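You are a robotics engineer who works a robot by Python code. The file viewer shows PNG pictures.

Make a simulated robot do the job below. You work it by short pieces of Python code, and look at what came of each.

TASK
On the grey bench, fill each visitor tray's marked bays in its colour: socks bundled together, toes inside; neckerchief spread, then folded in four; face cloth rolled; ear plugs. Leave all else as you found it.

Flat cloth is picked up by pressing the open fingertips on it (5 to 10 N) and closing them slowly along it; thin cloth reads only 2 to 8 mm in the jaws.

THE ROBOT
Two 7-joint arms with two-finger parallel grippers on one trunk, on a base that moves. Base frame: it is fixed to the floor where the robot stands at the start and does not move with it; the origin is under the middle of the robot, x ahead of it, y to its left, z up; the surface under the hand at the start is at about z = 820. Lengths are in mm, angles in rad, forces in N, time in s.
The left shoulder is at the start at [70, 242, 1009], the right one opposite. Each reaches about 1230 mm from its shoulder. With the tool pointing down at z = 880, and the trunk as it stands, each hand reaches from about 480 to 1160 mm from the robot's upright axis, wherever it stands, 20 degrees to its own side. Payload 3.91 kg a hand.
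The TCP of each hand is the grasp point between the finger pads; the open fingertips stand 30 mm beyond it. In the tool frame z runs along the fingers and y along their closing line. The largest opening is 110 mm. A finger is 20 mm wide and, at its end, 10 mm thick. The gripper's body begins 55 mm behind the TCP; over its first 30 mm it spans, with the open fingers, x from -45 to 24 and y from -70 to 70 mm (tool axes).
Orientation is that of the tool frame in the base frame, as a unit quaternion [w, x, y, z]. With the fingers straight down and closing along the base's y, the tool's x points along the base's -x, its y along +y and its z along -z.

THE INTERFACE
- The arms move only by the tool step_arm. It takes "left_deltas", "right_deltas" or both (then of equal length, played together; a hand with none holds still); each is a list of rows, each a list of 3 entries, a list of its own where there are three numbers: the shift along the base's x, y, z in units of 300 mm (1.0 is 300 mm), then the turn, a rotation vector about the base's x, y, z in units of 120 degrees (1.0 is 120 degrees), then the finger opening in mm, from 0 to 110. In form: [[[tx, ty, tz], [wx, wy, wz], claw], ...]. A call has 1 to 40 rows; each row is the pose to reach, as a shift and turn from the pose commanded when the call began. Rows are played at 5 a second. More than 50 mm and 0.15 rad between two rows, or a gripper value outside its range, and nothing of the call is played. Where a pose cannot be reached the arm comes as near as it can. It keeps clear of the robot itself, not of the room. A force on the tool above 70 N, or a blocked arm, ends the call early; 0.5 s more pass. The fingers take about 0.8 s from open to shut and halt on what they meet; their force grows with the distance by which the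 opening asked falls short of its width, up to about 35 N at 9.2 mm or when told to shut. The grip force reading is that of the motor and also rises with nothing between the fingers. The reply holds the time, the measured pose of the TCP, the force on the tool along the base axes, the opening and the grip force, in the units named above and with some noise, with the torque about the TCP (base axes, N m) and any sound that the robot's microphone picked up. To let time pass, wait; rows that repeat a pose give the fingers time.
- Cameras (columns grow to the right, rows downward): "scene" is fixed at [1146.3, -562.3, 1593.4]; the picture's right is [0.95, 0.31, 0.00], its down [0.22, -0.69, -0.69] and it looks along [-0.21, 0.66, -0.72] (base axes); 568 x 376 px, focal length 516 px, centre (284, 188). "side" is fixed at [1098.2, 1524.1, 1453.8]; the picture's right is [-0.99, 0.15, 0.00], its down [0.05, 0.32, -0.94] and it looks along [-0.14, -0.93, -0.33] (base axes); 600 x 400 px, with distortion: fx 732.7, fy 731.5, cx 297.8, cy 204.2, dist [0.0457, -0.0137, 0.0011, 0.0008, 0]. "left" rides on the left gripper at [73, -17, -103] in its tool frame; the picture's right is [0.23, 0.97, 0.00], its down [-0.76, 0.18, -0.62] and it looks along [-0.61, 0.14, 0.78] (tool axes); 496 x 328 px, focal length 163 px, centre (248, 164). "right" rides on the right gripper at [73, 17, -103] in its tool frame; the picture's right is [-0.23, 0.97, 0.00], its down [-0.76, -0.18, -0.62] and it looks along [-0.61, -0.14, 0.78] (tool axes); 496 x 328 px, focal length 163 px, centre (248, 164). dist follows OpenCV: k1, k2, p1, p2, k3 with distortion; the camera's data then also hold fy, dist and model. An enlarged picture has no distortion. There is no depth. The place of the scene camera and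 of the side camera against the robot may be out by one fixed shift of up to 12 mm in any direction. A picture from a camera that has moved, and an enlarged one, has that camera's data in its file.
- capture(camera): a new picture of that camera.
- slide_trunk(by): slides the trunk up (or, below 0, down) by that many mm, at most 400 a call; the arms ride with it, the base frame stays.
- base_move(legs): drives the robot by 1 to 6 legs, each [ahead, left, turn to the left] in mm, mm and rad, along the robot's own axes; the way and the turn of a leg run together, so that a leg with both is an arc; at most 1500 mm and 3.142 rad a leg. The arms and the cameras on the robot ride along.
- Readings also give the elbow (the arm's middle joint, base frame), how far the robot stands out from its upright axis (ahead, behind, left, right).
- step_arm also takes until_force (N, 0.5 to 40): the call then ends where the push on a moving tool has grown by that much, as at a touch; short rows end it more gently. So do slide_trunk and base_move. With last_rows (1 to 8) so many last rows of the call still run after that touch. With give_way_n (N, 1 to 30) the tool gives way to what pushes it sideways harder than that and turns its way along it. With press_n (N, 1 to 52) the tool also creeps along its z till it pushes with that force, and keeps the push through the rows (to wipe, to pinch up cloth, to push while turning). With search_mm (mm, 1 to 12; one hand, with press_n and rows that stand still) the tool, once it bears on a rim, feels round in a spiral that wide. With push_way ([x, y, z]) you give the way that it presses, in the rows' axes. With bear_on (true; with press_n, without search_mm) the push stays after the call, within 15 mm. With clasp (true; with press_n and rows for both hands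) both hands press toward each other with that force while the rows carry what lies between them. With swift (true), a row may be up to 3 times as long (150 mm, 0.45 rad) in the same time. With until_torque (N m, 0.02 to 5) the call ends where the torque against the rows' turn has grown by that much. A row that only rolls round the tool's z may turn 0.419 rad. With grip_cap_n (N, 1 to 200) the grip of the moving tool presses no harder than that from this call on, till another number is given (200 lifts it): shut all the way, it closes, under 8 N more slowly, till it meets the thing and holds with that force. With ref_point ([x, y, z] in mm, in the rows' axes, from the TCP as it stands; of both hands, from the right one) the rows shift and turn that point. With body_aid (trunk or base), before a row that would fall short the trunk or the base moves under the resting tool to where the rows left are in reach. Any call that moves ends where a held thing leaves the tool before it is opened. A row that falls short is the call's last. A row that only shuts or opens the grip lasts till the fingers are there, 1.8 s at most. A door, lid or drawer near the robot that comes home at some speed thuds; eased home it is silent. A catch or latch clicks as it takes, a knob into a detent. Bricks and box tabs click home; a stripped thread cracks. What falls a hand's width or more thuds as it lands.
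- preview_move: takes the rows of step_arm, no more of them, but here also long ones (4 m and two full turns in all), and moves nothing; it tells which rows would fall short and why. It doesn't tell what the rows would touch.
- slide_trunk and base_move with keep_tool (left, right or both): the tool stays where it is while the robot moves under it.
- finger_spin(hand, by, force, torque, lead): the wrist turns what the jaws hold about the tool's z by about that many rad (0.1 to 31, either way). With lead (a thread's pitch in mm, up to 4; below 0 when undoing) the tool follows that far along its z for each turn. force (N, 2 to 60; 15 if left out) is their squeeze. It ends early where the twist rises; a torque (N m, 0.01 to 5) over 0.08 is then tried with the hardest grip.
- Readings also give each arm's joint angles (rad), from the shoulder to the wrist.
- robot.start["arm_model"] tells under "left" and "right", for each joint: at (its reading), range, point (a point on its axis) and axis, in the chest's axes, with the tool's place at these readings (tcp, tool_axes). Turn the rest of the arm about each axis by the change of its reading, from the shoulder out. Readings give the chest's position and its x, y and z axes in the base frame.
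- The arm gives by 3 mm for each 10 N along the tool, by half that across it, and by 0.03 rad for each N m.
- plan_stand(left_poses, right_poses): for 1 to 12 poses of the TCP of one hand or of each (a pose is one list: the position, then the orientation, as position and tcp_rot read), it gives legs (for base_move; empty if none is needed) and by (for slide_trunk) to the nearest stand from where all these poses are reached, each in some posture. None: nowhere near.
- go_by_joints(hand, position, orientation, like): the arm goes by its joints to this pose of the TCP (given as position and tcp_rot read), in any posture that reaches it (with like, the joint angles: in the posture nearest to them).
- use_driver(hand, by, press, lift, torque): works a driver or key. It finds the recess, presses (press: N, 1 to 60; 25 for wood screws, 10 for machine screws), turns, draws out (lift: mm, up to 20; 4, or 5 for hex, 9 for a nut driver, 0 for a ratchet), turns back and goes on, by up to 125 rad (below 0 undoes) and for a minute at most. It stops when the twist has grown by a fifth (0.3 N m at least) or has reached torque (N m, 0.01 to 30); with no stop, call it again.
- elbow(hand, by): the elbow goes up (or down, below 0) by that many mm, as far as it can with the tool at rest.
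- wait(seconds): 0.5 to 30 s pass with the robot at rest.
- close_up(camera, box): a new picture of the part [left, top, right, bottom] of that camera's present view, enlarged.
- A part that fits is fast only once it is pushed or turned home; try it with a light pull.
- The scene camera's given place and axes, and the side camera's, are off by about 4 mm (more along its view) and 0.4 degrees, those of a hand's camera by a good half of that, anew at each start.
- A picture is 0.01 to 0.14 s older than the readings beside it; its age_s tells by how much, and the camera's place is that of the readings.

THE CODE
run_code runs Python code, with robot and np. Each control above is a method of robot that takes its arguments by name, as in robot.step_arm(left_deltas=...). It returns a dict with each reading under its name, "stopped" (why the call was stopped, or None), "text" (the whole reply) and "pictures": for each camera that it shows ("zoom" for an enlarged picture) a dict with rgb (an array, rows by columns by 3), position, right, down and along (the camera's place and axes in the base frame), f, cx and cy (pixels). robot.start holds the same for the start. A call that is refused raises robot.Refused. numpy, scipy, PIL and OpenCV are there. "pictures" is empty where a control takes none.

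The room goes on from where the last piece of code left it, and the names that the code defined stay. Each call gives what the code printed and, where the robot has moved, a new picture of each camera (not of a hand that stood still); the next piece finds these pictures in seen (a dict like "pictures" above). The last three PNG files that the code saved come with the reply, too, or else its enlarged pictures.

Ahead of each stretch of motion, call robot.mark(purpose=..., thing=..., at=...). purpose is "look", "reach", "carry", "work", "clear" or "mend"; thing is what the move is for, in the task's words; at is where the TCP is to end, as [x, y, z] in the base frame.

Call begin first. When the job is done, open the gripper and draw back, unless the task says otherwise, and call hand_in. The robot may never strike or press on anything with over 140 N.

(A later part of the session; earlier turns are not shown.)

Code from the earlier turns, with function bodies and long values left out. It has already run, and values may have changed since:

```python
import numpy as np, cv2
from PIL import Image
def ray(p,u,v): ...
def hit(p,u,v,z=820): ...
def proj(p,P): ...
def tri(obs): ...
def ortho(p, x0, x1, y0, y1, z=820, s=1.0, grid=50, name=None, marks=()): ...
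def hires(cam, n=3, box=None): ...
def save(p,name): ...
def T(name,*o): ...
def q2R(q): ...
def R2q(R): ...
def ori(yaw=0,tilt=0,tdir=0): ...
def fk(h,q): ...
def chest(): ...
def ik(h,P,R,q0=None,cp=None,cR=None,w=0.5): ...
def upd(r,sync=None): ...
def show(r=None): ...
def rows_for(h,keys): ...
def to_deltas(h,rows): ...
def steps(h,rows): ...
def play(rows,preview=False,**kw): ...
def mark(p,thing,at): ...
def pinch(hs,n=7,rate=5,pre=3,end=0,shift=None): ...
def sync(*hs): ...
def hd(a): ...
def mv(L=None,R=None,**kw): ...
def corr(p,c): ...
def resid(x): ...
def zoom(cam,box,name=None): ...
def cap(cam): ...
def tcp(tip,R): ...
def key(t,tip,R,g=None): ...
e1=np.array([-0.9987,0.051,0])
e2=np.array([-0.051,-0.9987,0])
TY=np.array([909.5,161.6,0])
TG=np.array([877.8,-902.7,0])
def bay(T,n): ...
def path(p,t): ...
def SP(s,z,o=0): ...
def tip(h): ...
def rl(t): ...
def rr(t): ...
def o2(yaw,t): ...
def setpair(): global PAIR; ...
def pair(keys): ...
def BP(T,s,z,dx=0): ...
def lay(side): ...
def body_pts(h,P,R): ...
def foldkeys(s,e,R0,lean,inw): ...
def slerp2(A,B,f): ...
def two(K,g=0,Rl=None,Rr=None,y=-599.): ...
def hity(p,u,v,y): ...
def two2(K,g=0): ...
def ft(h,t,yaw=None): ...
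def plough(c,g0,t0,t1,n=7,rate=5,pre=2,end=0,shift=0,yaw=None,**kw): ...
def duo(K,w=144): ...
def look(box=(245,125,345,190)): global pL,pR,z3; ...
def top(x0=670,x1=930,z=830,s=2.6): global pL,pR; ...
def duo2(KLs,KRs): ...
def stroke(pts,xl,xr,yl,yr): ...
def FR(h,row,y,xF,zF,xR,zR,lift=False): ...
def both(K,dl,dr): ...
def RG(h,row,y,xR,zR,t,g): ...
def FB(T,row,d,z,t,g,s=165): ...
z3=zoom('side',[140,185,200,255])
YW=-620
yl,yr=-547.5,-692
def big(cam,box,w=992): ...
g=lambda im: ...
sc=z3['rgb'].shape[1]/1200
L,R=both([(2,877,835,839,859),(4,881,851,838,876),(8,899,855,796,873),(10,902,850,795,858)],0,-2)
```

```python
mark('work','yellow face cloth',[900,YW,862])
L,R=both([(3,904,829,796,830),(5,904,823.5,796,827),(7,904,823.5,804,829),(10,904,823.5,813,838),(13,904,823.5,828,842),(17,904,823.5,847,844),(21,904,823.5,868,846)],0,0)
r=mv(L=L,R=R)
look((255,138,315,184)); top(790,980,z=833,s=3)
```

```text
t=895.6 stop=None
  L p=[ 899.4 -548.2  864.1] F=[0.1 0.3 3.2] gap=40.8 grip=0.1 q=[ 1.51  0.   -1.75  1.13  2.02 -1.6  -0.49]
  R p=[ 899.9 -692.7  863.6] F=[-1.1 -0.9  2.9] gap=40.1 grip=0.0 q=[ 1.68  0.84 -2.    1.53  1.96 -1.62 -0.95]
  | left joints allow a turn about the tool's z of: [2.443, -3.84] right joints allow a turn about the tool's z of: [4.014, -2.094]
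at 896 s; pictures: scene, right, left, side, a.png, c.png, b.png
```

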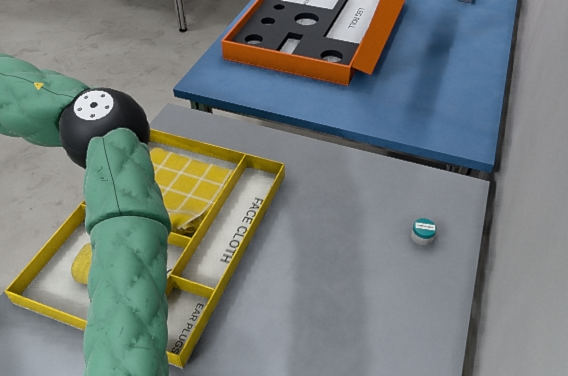

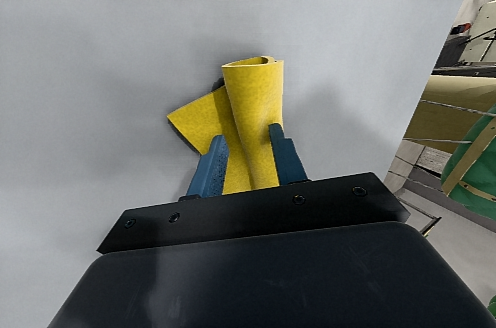

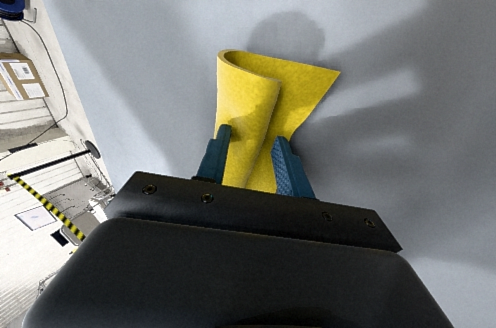

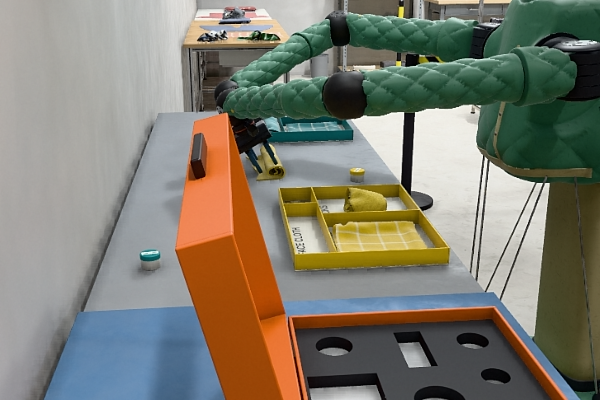

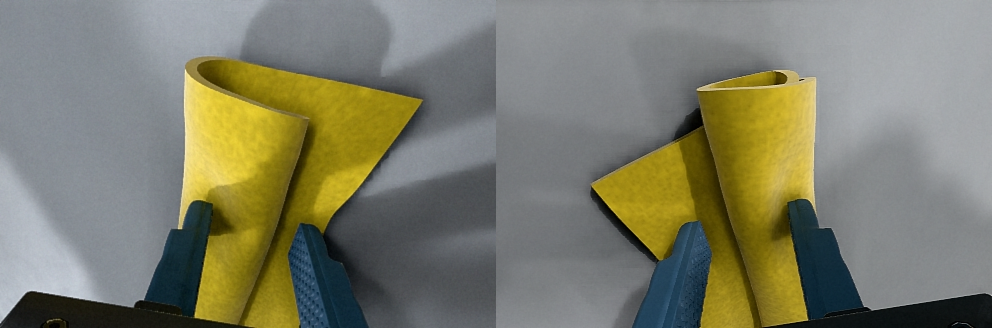

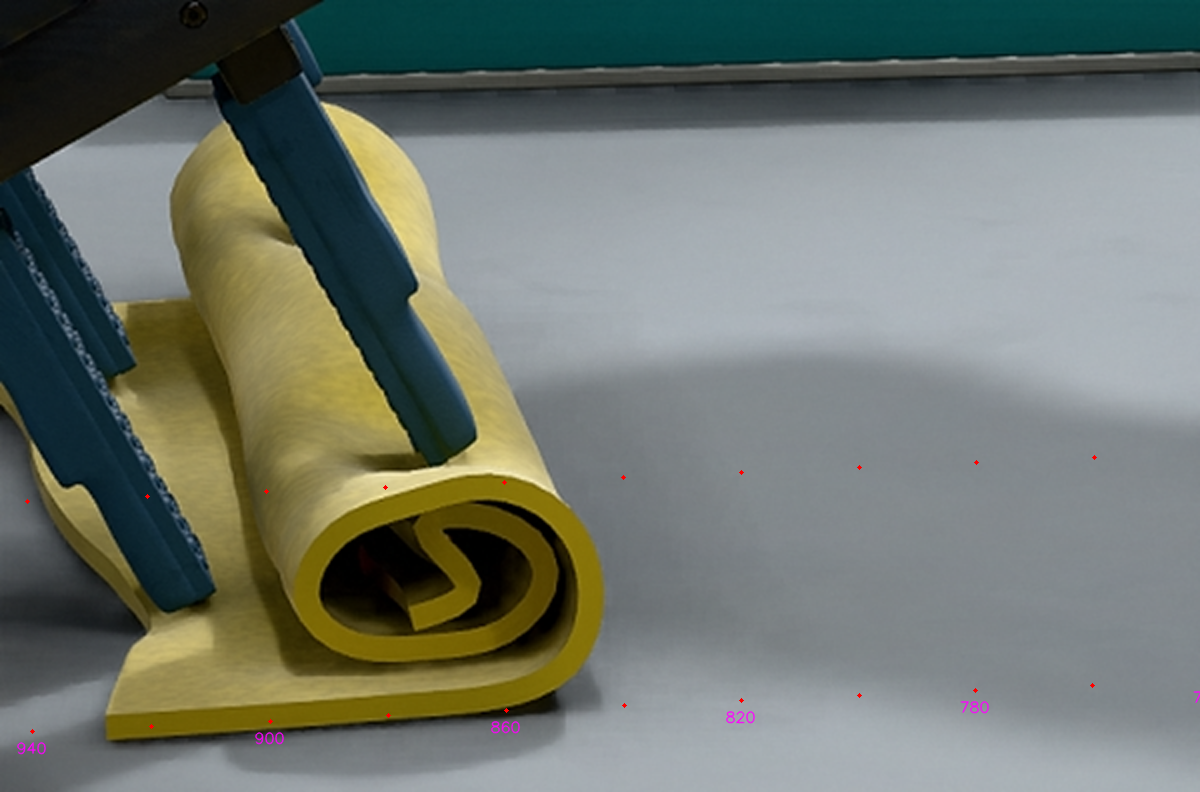

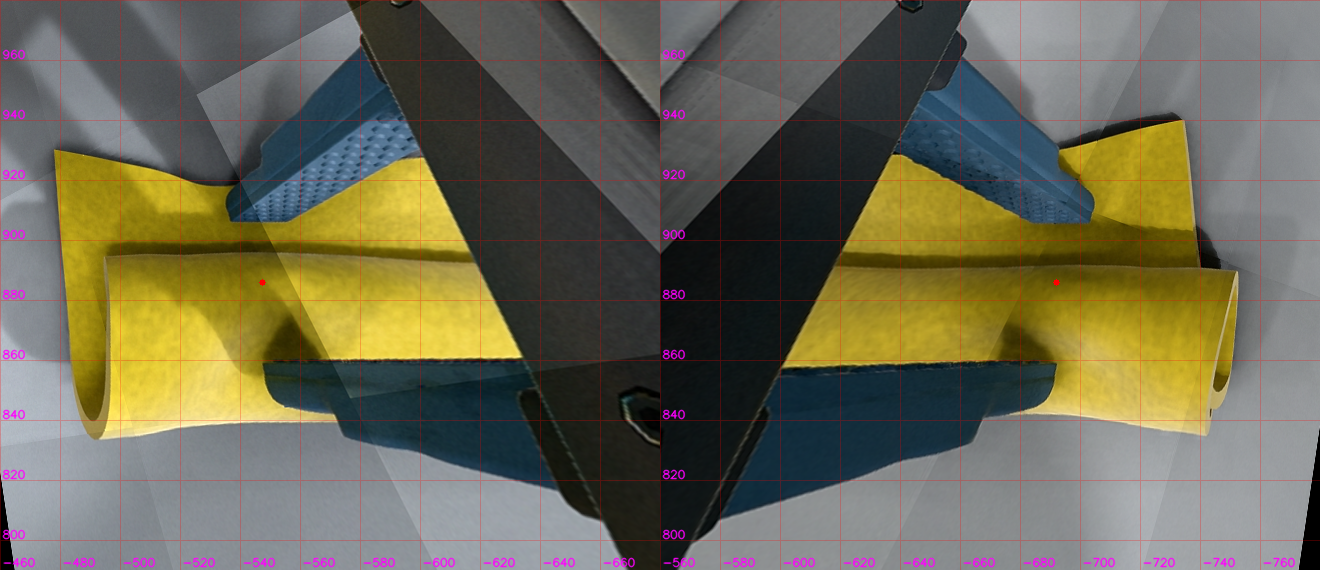

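```python
mark('work','yellow face cloth',[876,YW,888])
L,R=both([(2,906,836,870,860),(4,909,853,869,878),(8,913,854,832,876),(10,913,848,831,860)],4,0)
r=mv(L=L,R=R)
look((255,138,315,184)); top(790,980,z=830,s=3)
```

```text
t=898.0 stop=None
  L p=[ 875.6 -549.2  883.9] F=[0.3 0.8 0.1] gap=83.8 grip=0.0 q=[ 1.63  0.07 -1.82  1.41  1.79 -1.37 -0.28]
  R p=[ 877.3 -693.2  884.2] F=[-0.3 -0.2 -0.3] gap=87.8 grip=0.0 q=[ 1.76  0.98 -2.    1.79  1.7  -1.37 -0.81]
  | left joints allow a turn about the tool's z of: [2.618, -3.665] right joints allow a turn about the tool's z of: [3.84, -2.094]
at 898 s; pictures: scene, right, left, side, a.png, c.png, b.png
```

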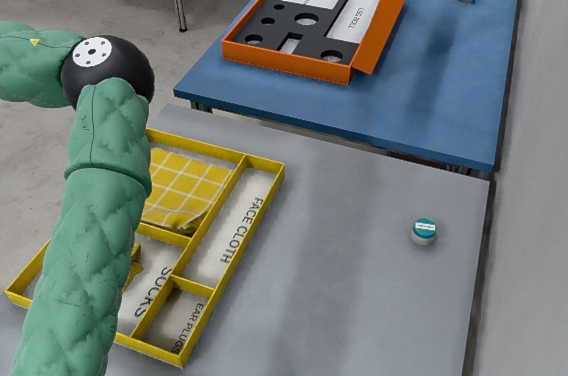

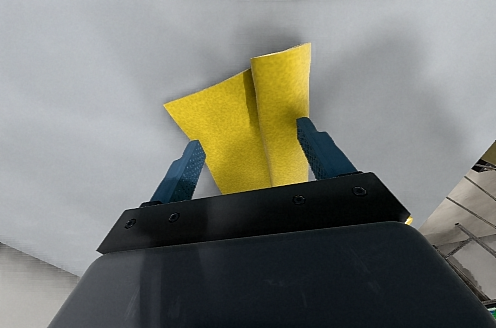

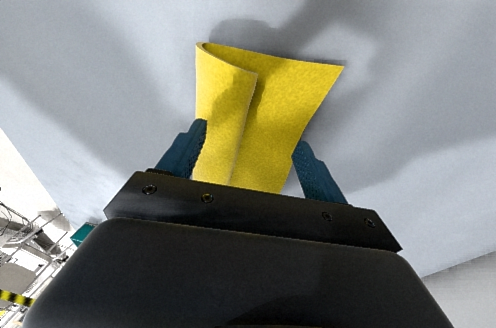

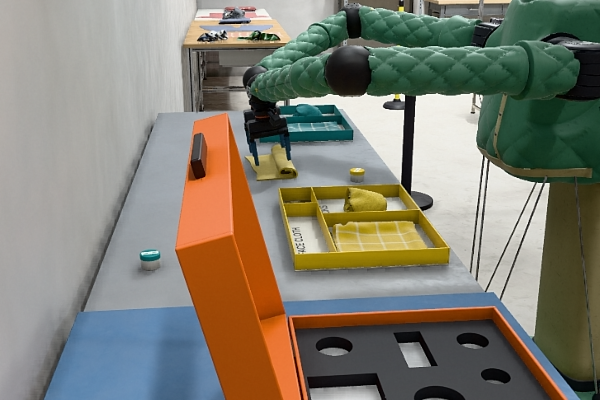

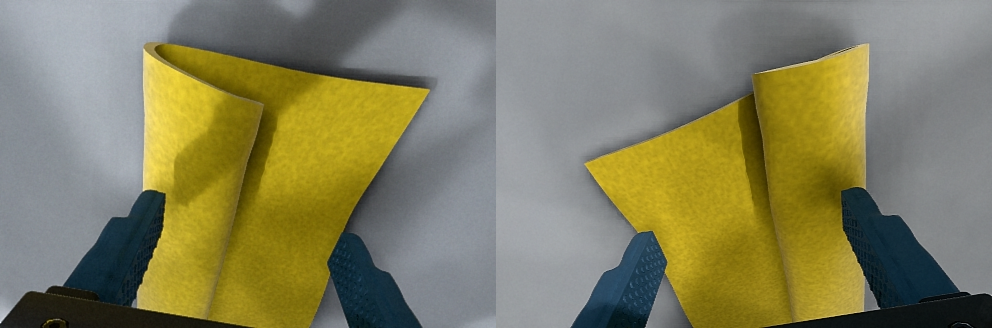

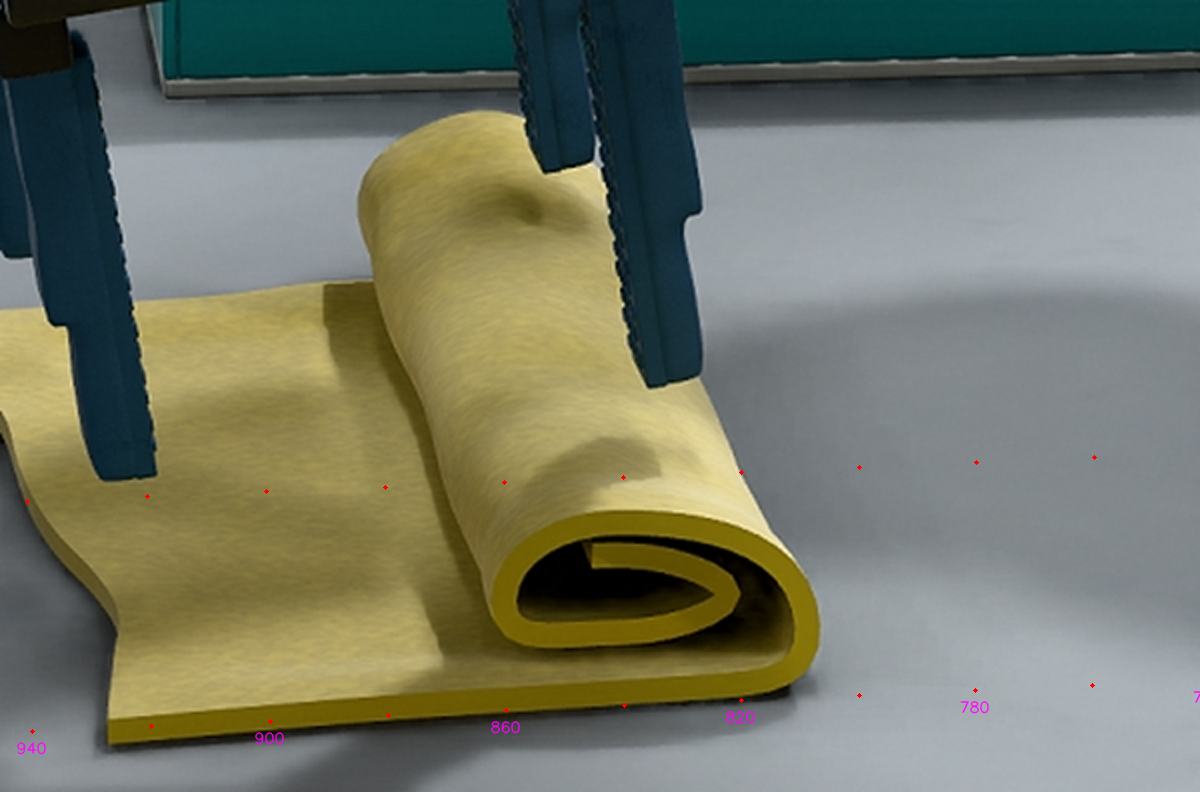

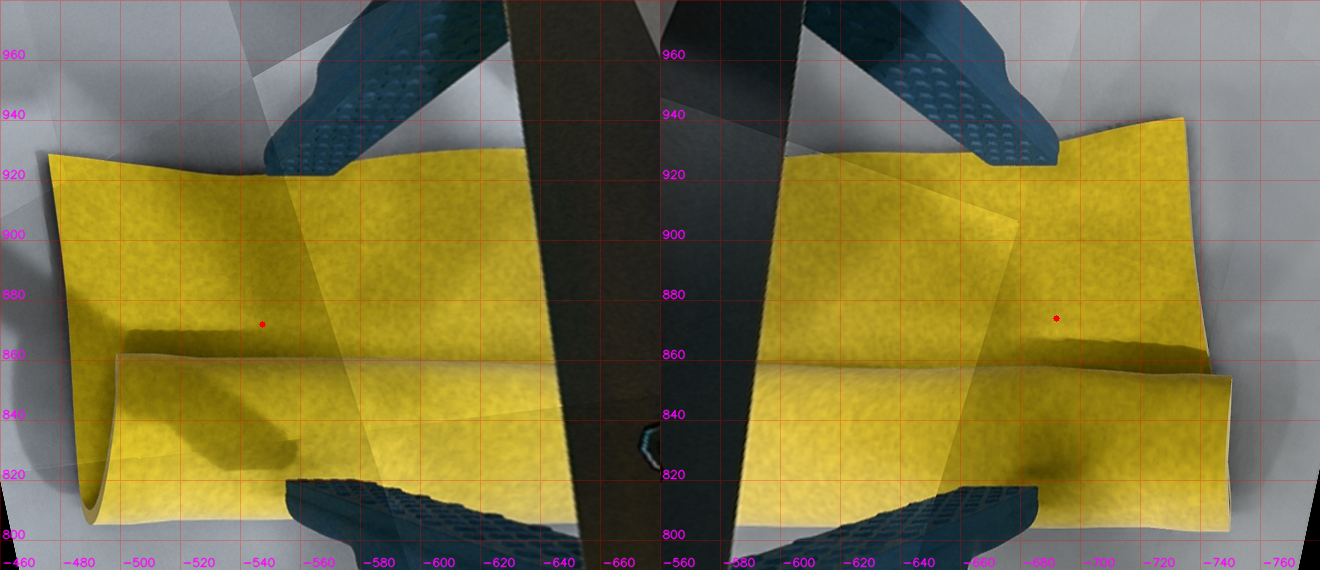

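```python
mark('work','yellow face cloth',[906,YW,864])
L,R=both([(3,907,851,800,864),(5,908,840,799.5,845),(7,909.5,829,800.5,830),(9,910,823.5,801.5,827),(11,910,823.5,807,829),(14,910,823.5,816,838),(17,910,823.5,831,844),(21,910,823.5,850,848),(25,910,823.5,872,849)],-1,-1)
r=mv(L=L,R=R)
look((255,138,315,184))
```

```text
t=903.3 stop=None
  L p=[ 905.3 -548.7  865.1] F=[-0.4  0.1  4.2] gap=43.2 grip=0.0 q=[ 1.5  -0.01 -1.74  1.08  2.05 -1.63 -0.52]
  R p=[ 904.9 -692.6  865.1] F=[-1.1  0.2  3.8] gap=43.9 grip=0.1 q=[ 1.69  0.82 -2.01  1.5   1.98 -1.64 -0.96]
  | left joints allow a turn about the tool's z of: [2.443, -3.84] right joints allow a turn about the tool's z of: [4.014, -2.094]
at 903 s; pictures: scene, right, left, side, a.png, c.png
```

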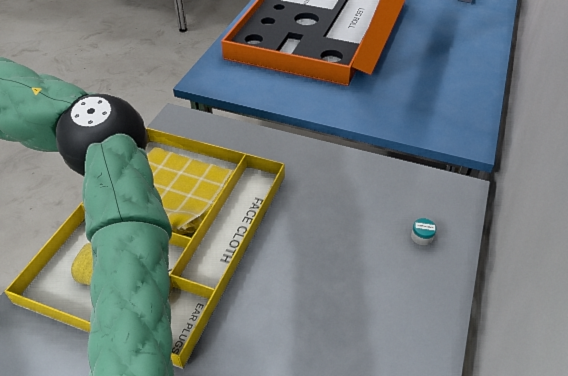

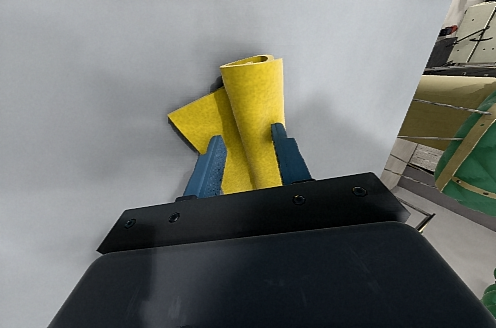

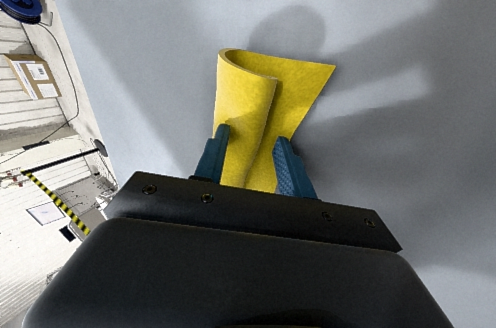

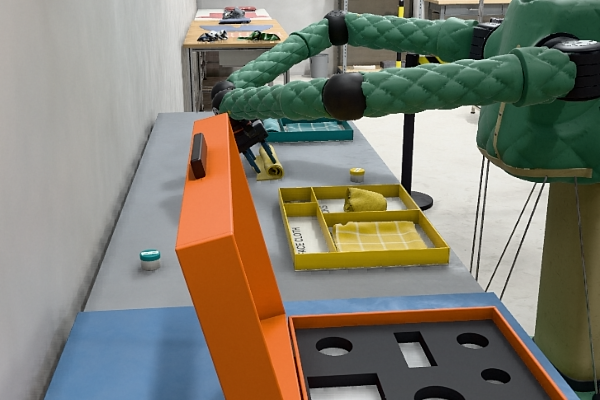

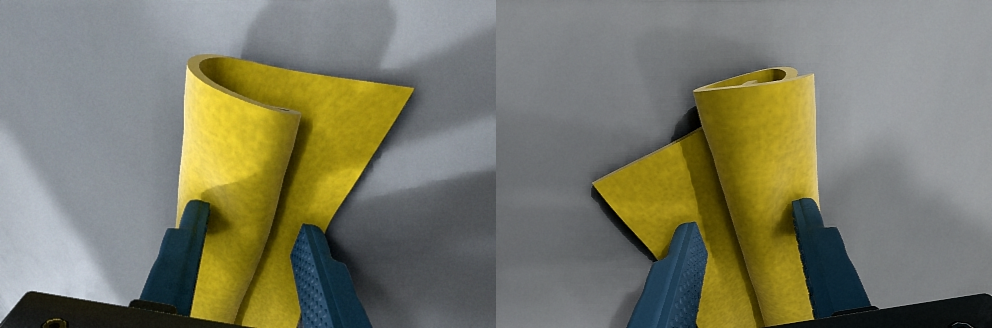

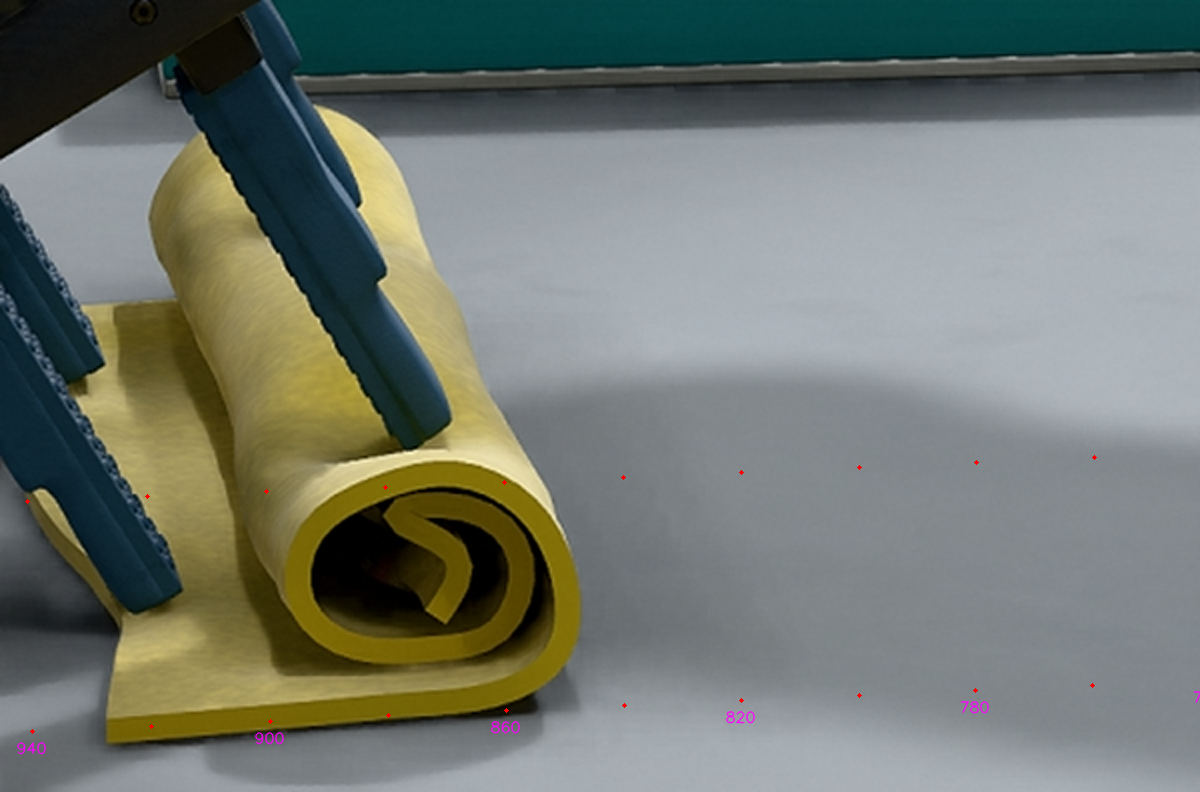

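```python
mark('work','yellow face cloth',[928,YW,854])
L,R=both([(4,910,823.5,886,847),(8,909,823.5,897,843)],0,0)
for h,K in(('L',L),('R',R)):
    print(h,[(np.round(k[1],1),round(k[3],1)) for k in K])
print(np.degrees(np.arctan2(843-829.3,12)))
r=mv(L=L,R=R)
look((255,138,315,184))
```

```text
L [(array([ 916.7, -547.5,  863.9]), np.float64(30.7)), (array([ 925.9, -547.5,  858.3]), np.float64(18.5))]
R [(array([ 916.7, -692. ,  863.9]), np.float64(30.7)), (array([ 925.9, -692. ,  858.3]), np.float64(18.5))]
48.784479909488
t=905.3 stop=None
  L p=[ 925.7 -548.4  856.9] F=[0.6 1.3 4.9] gap=17.3 grip=0.2 q=[ 1.41 -0.14 -1.7   0.73  2.21 -1.93 -0.65]
  R p=[ 926.  -692.7  856.7] F=[-0.4  0.6  3.9] gap=16.8 grip=0.1 q=[ 1.61  0.68 -2.03  1.23  2.16 -1.93 -1.06]
  | left joints allow a turn about the tool's z of: [2.269, -3.84] right joints allow a turn about the tool's z of: [4.189, -1.92]
at 905 s; pictures: scene, right, left, side, a.png, c.png
```

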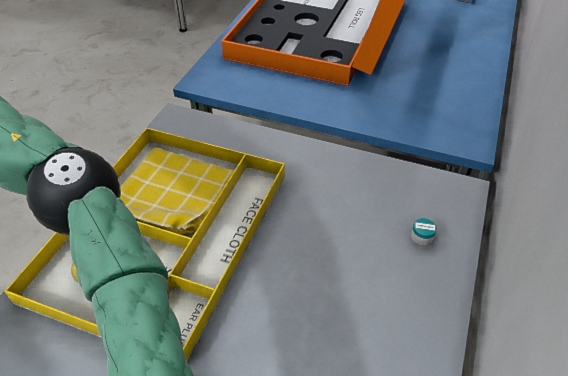

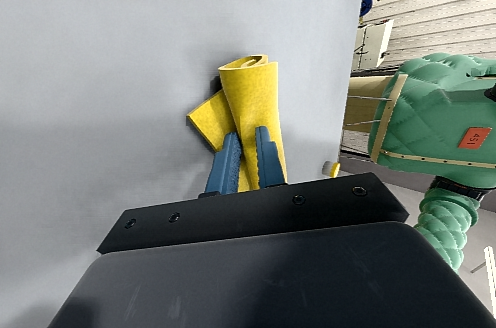

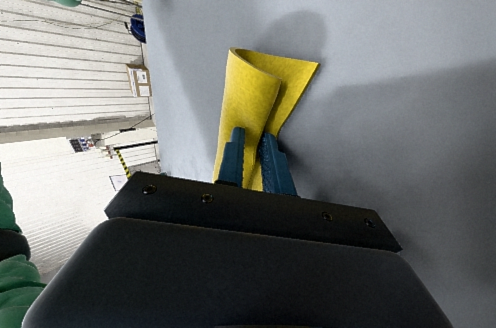

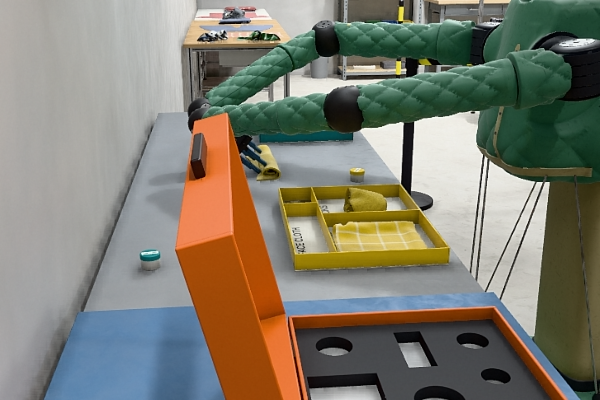

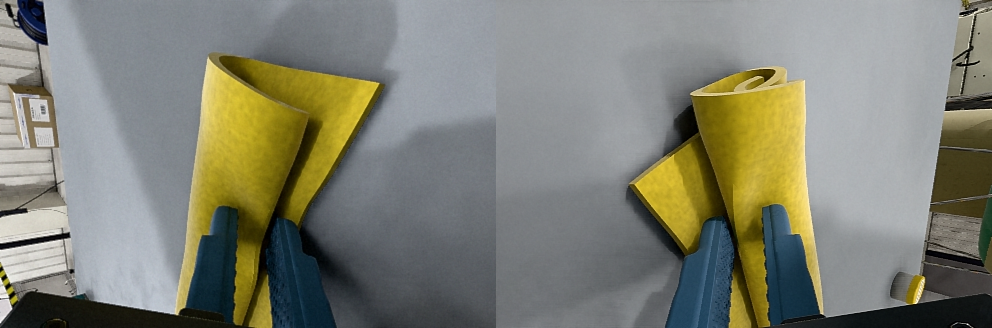

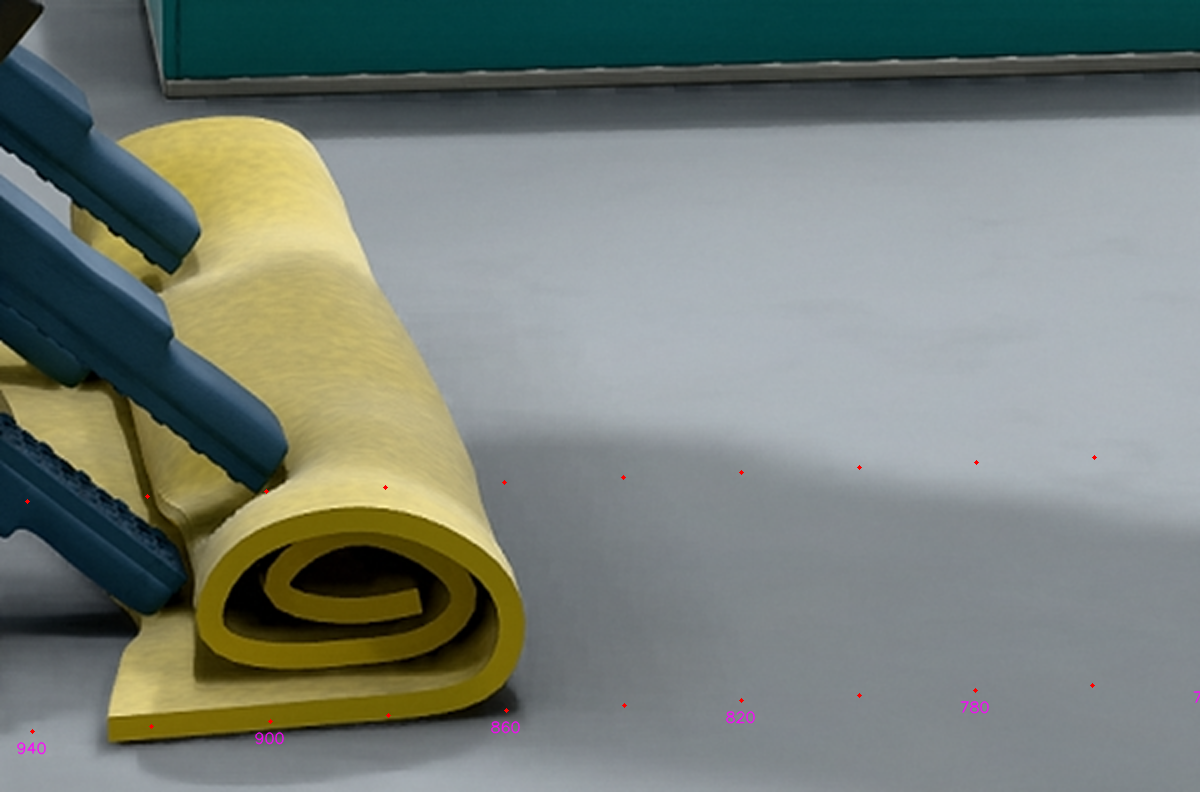

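```python
mark('reach','yellow face cloth',[862,YW,905])
L,R=both([(2,913,828,899,850),(4,924,846,903,874)],0,0)
L+=[RG('left',9,yl,872,882,18,56),RG('left',14,yl,832,868,-16,74)]
R+=[RG('right',9,yr,872,882,18,56),RG('right',14,yr,832,868,-16,74)]
r=mv(L=L,R=R)
look((255,138,315,184)); top(800,980,z=833,s=3)
```

```text
t=908.9 stop=None
  L p=[ 858.4 -548.3  906.7] F=[ 0.4  0.9 -0.4] gap=73.7 grip=0.1 q=[ 1.77  0.08 -1.94  1.65  1.44 -1.2   0.04]
  R p=[ 859.4 -692.7  907.1] F=[-0.2  0.1  0.1] gap=74.2 grip=0.1 q=[ 1.81  1.11 -2.01  2.02  1.32 -1.15 -0.6 ]
  | left joints allow a turn about the tool's z of: [2.967, -2.967] right joints allow a turn about the tool's z of: [3.665, -2.443]
at 909 s; pictures: scene, right, left, side, a.png, c.png, b.png
```

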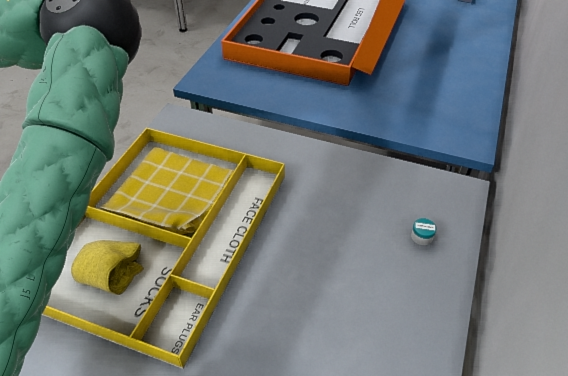

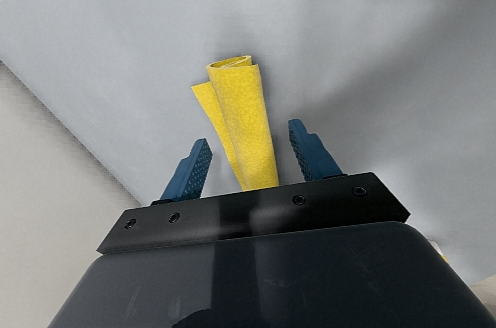

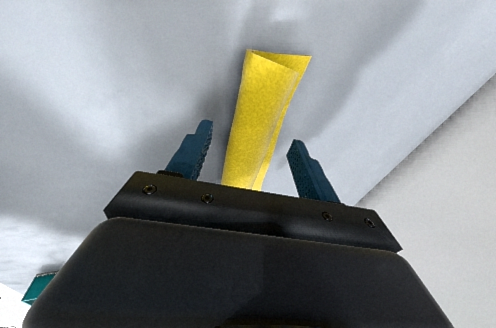

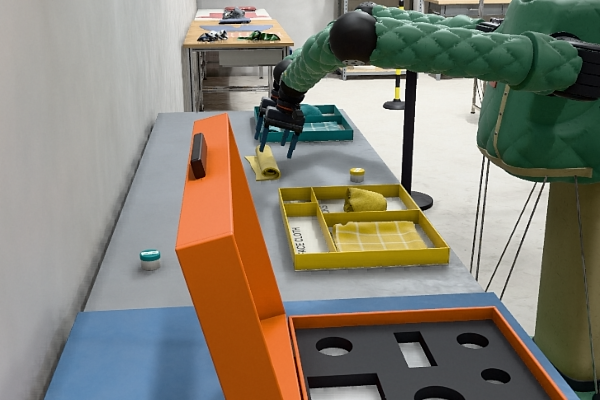

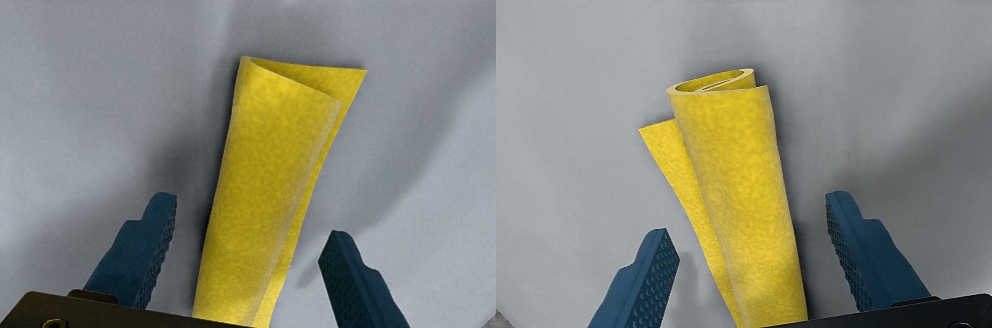

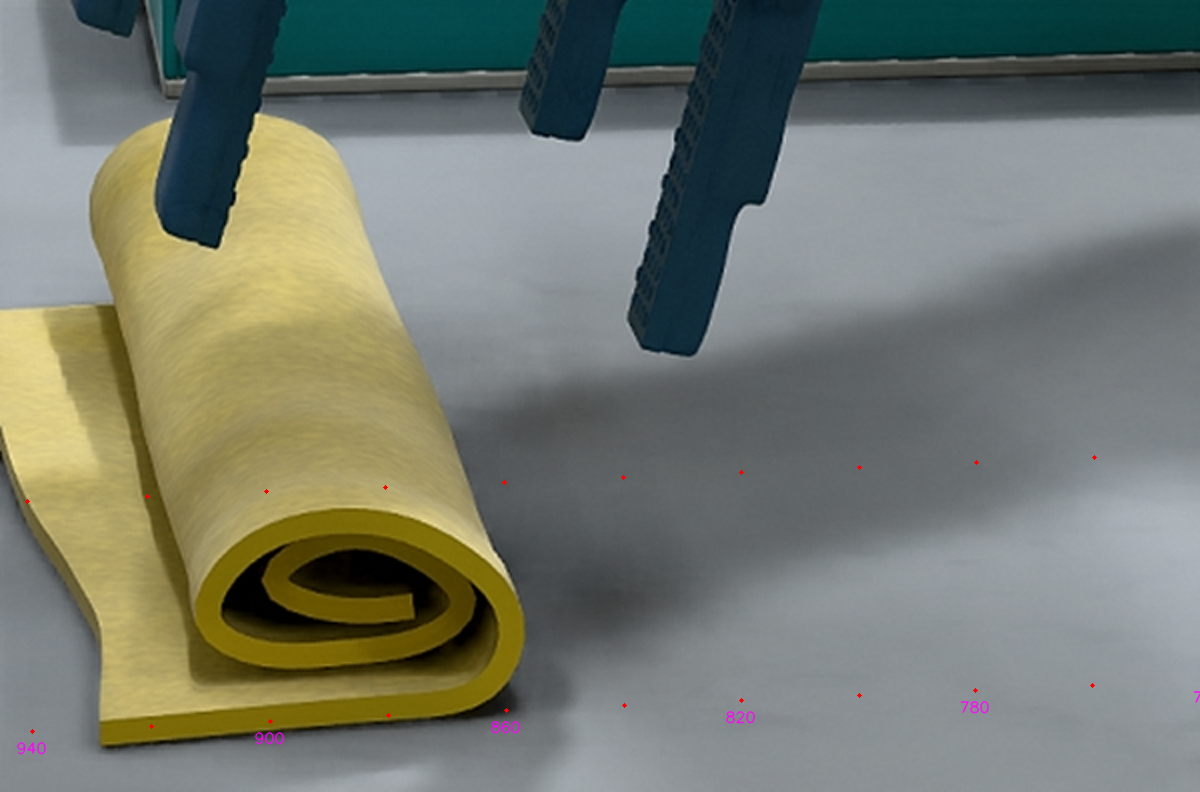

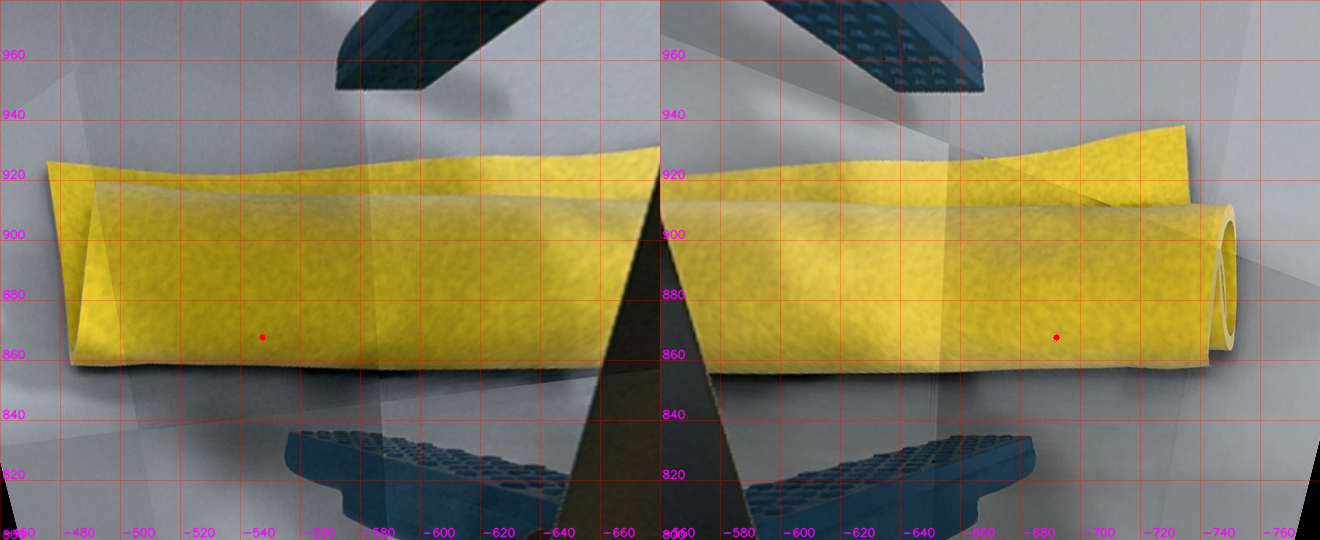

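```python
print(e1,e2,TY,TG)
L,R=duo([(6,868,YW,960,-15,13),(24,)+FB(TY,0,-15,950,-15,13)[1:],(28,)+FB(TY,0,0,905,-10,13)[1:],(34,)+FB(TY,0,41,853,12,13)[1:]],w=144.5)
r=mv(L=L,R=R,preview=True)
ps=hires('scene',3)
marks=[np.r_[(TY+e1*a+e2*b)[:2],861] for a in (0,87) for b in (0,320)]
Image.fromarray(ortho(ps,780,960,-300,220,z=861,s=2.2,grid=20,marks=marks)).save('a.png')
```

```text
[-1.    0.05  0.  ] [-0.05 -1.    0.  ] [909.5 161.6   0. ] [ 877.8 -902.7    0. ]
left rows 36 max step 48.5 0.083
right rows 36 max step 48.5 0.083
every row is in reach
at 909 s; pictures: scene, side, a.png
```

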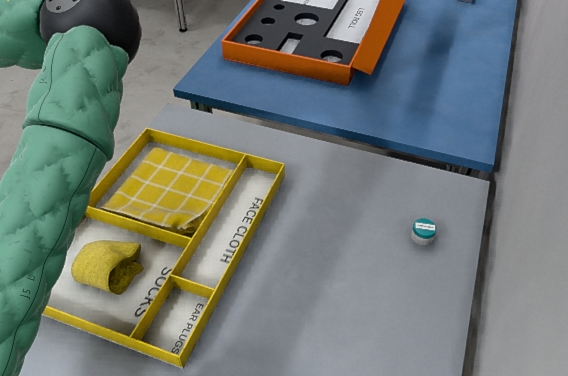

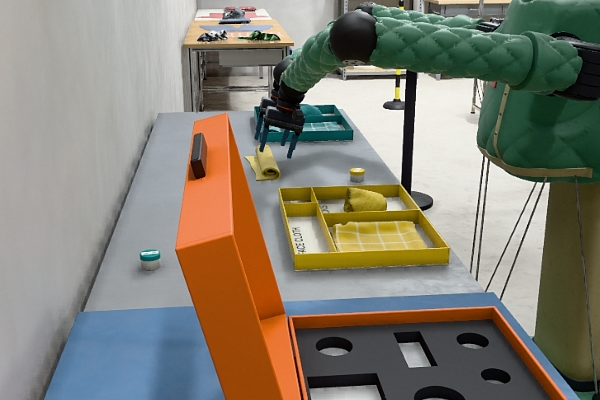

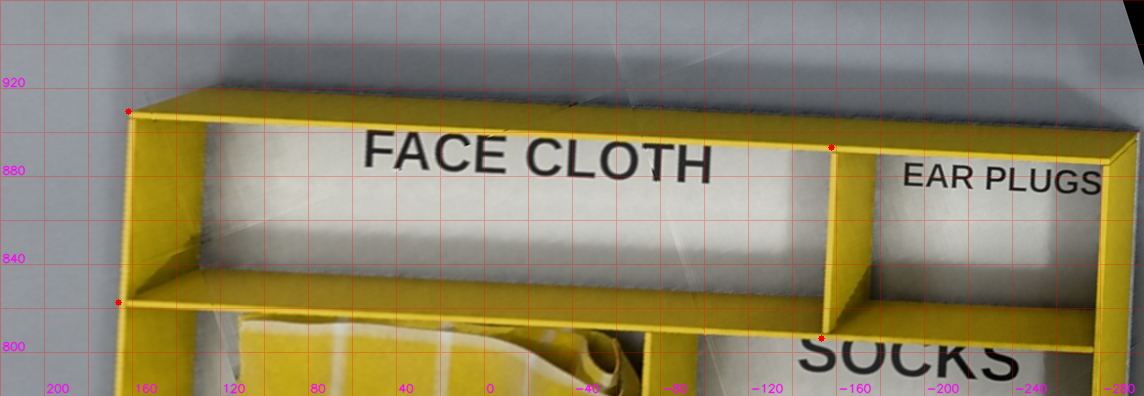

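```python
rear=857.5
mark('reach','yellow face cloth',[858,YW,858])
K=[(2,rear-22,846,-21,73),(4,rear-11,828,-28,70),(6,rear-8,825,-28,68),(9,rear+1,825,-28,44),(13,rear+8,826,-28,22),(15,rear+9,827,-28,16)]
L=[RG('left',k[0],yl,*k[1:]) for k in K]; R=[RG('right',k[0],yr,*k[1:]) for k in K]
r=mv(L=L,R=R)
look((255,138,315,184))
```

```text
t=912.4 stop=None
  L p=[ 858.2 -548.3  857.4] F=[ 1.3 -0.5  1.7] gap=16.8 grip=4.4 q=[ 1.75  0.04 -2.04  1.7   1.15 -1.15  0.26]
  R p=[ 859.7 -692.9  857.5] F=[0.1 0.9 1.9] gap=17.3 grip=3.9 q=[ 1.72  1.14 -2.04  2.07  0.98 -0.99 -0.41]
  | left joints allow a turn about the tool's z of: [3.316, -3.84] right joints allow a turn about the tool's z of: [3.491, -2.793]
at 913 s; pictures: scene, right, left, side, a.png, c.png
```

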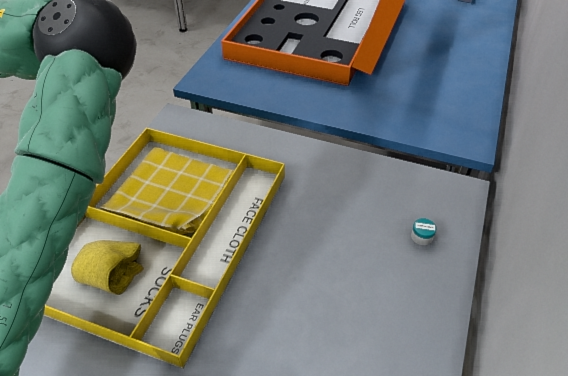

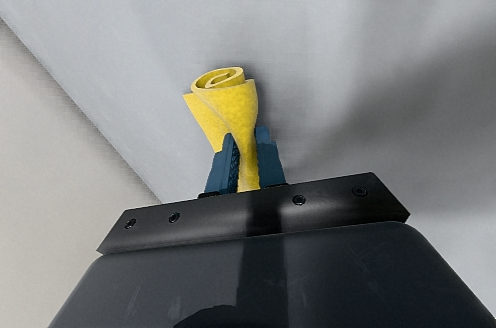

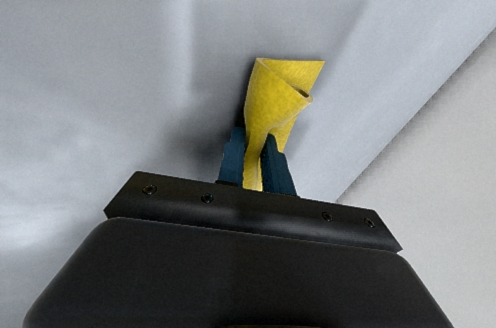

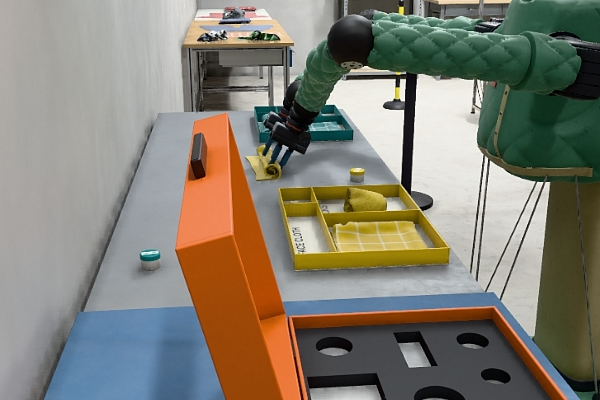

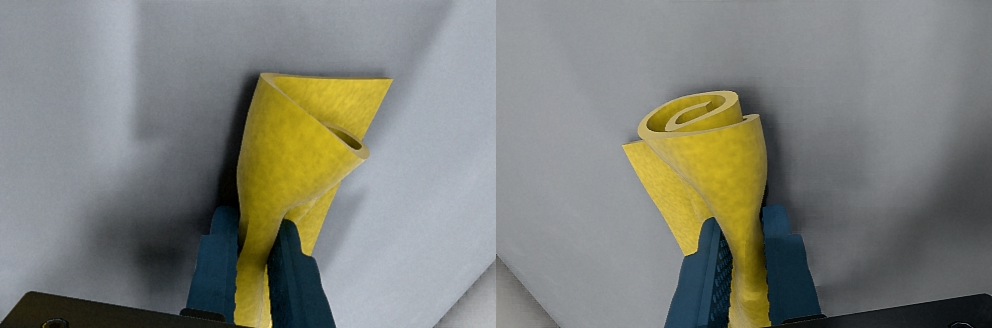

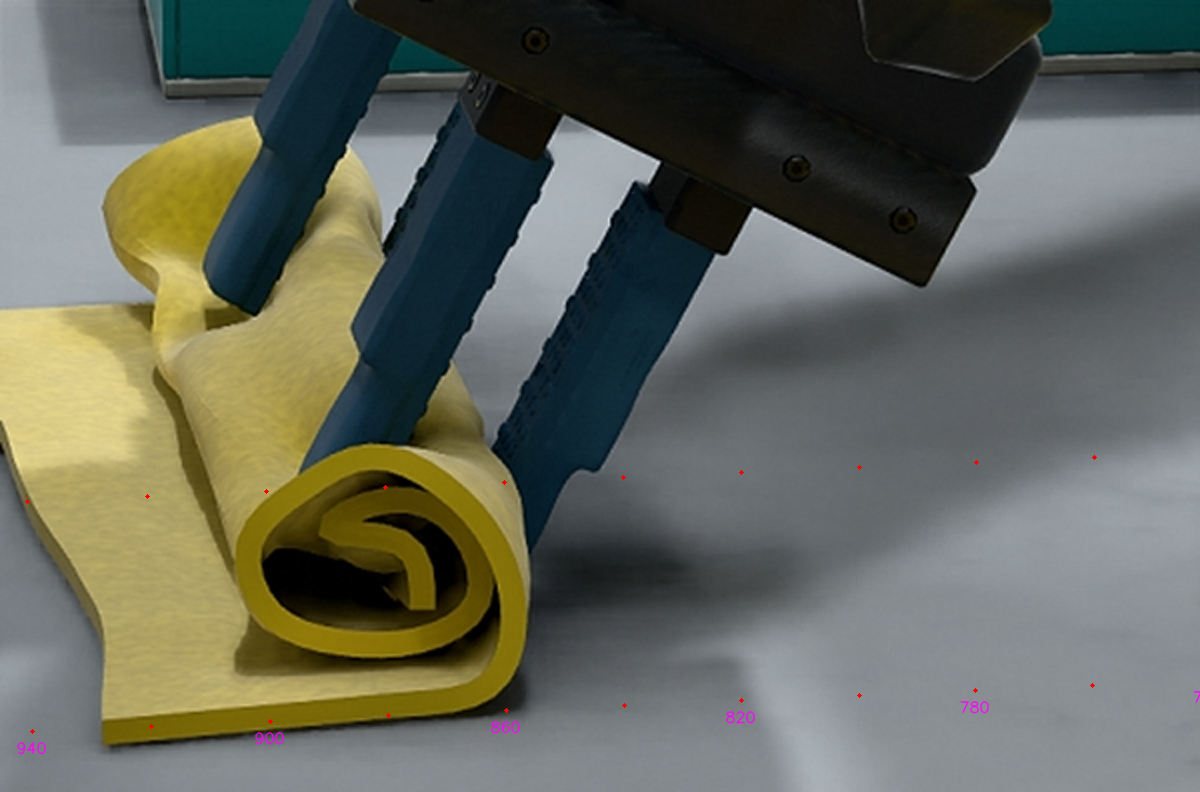

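```python
tl=tip('left'); print(tl)
mark('carry','yellow face cloth',[868,YW,960])
L,R=duo([(2,tl[0],YW,tl[2],-28,13),(3,tl[0],YW,tl[2],-28,13),(7,tl[0]+2,YW,875,-24,13),(11,tl[0]+4,YW+15,935,-16,13)],w=144.5)
r=mv(L=L,R=R)
look((255,112,335,170))
```

```text
[ 873.56 -547.5   833.76]
t=915.5 stop=None
  L p=[ 868.4 -534.1  960.8] F=[ 0.4  0.2 -0.3] gap=14.2 grip=5.8 q=[ 1.82  0.11 -1.9   1.66  1.49 -1.24 -0.01]
  R p=[ 869.1 -678.   960.8] F=[-0.1  0.5 -0.3] gap=14.4 grip=4.7 q=[ 1.87  1.09 -1.98  2.02  1.39 -1.21 -0.6 ]
  | left joints allow a turn about the tool's z of: [2.967, -2.967] right joints allow a turn about the tool's z of: [3.665, -2.269]
at 917 s; pictures: scene, right, left, side, a.png, c.png
```

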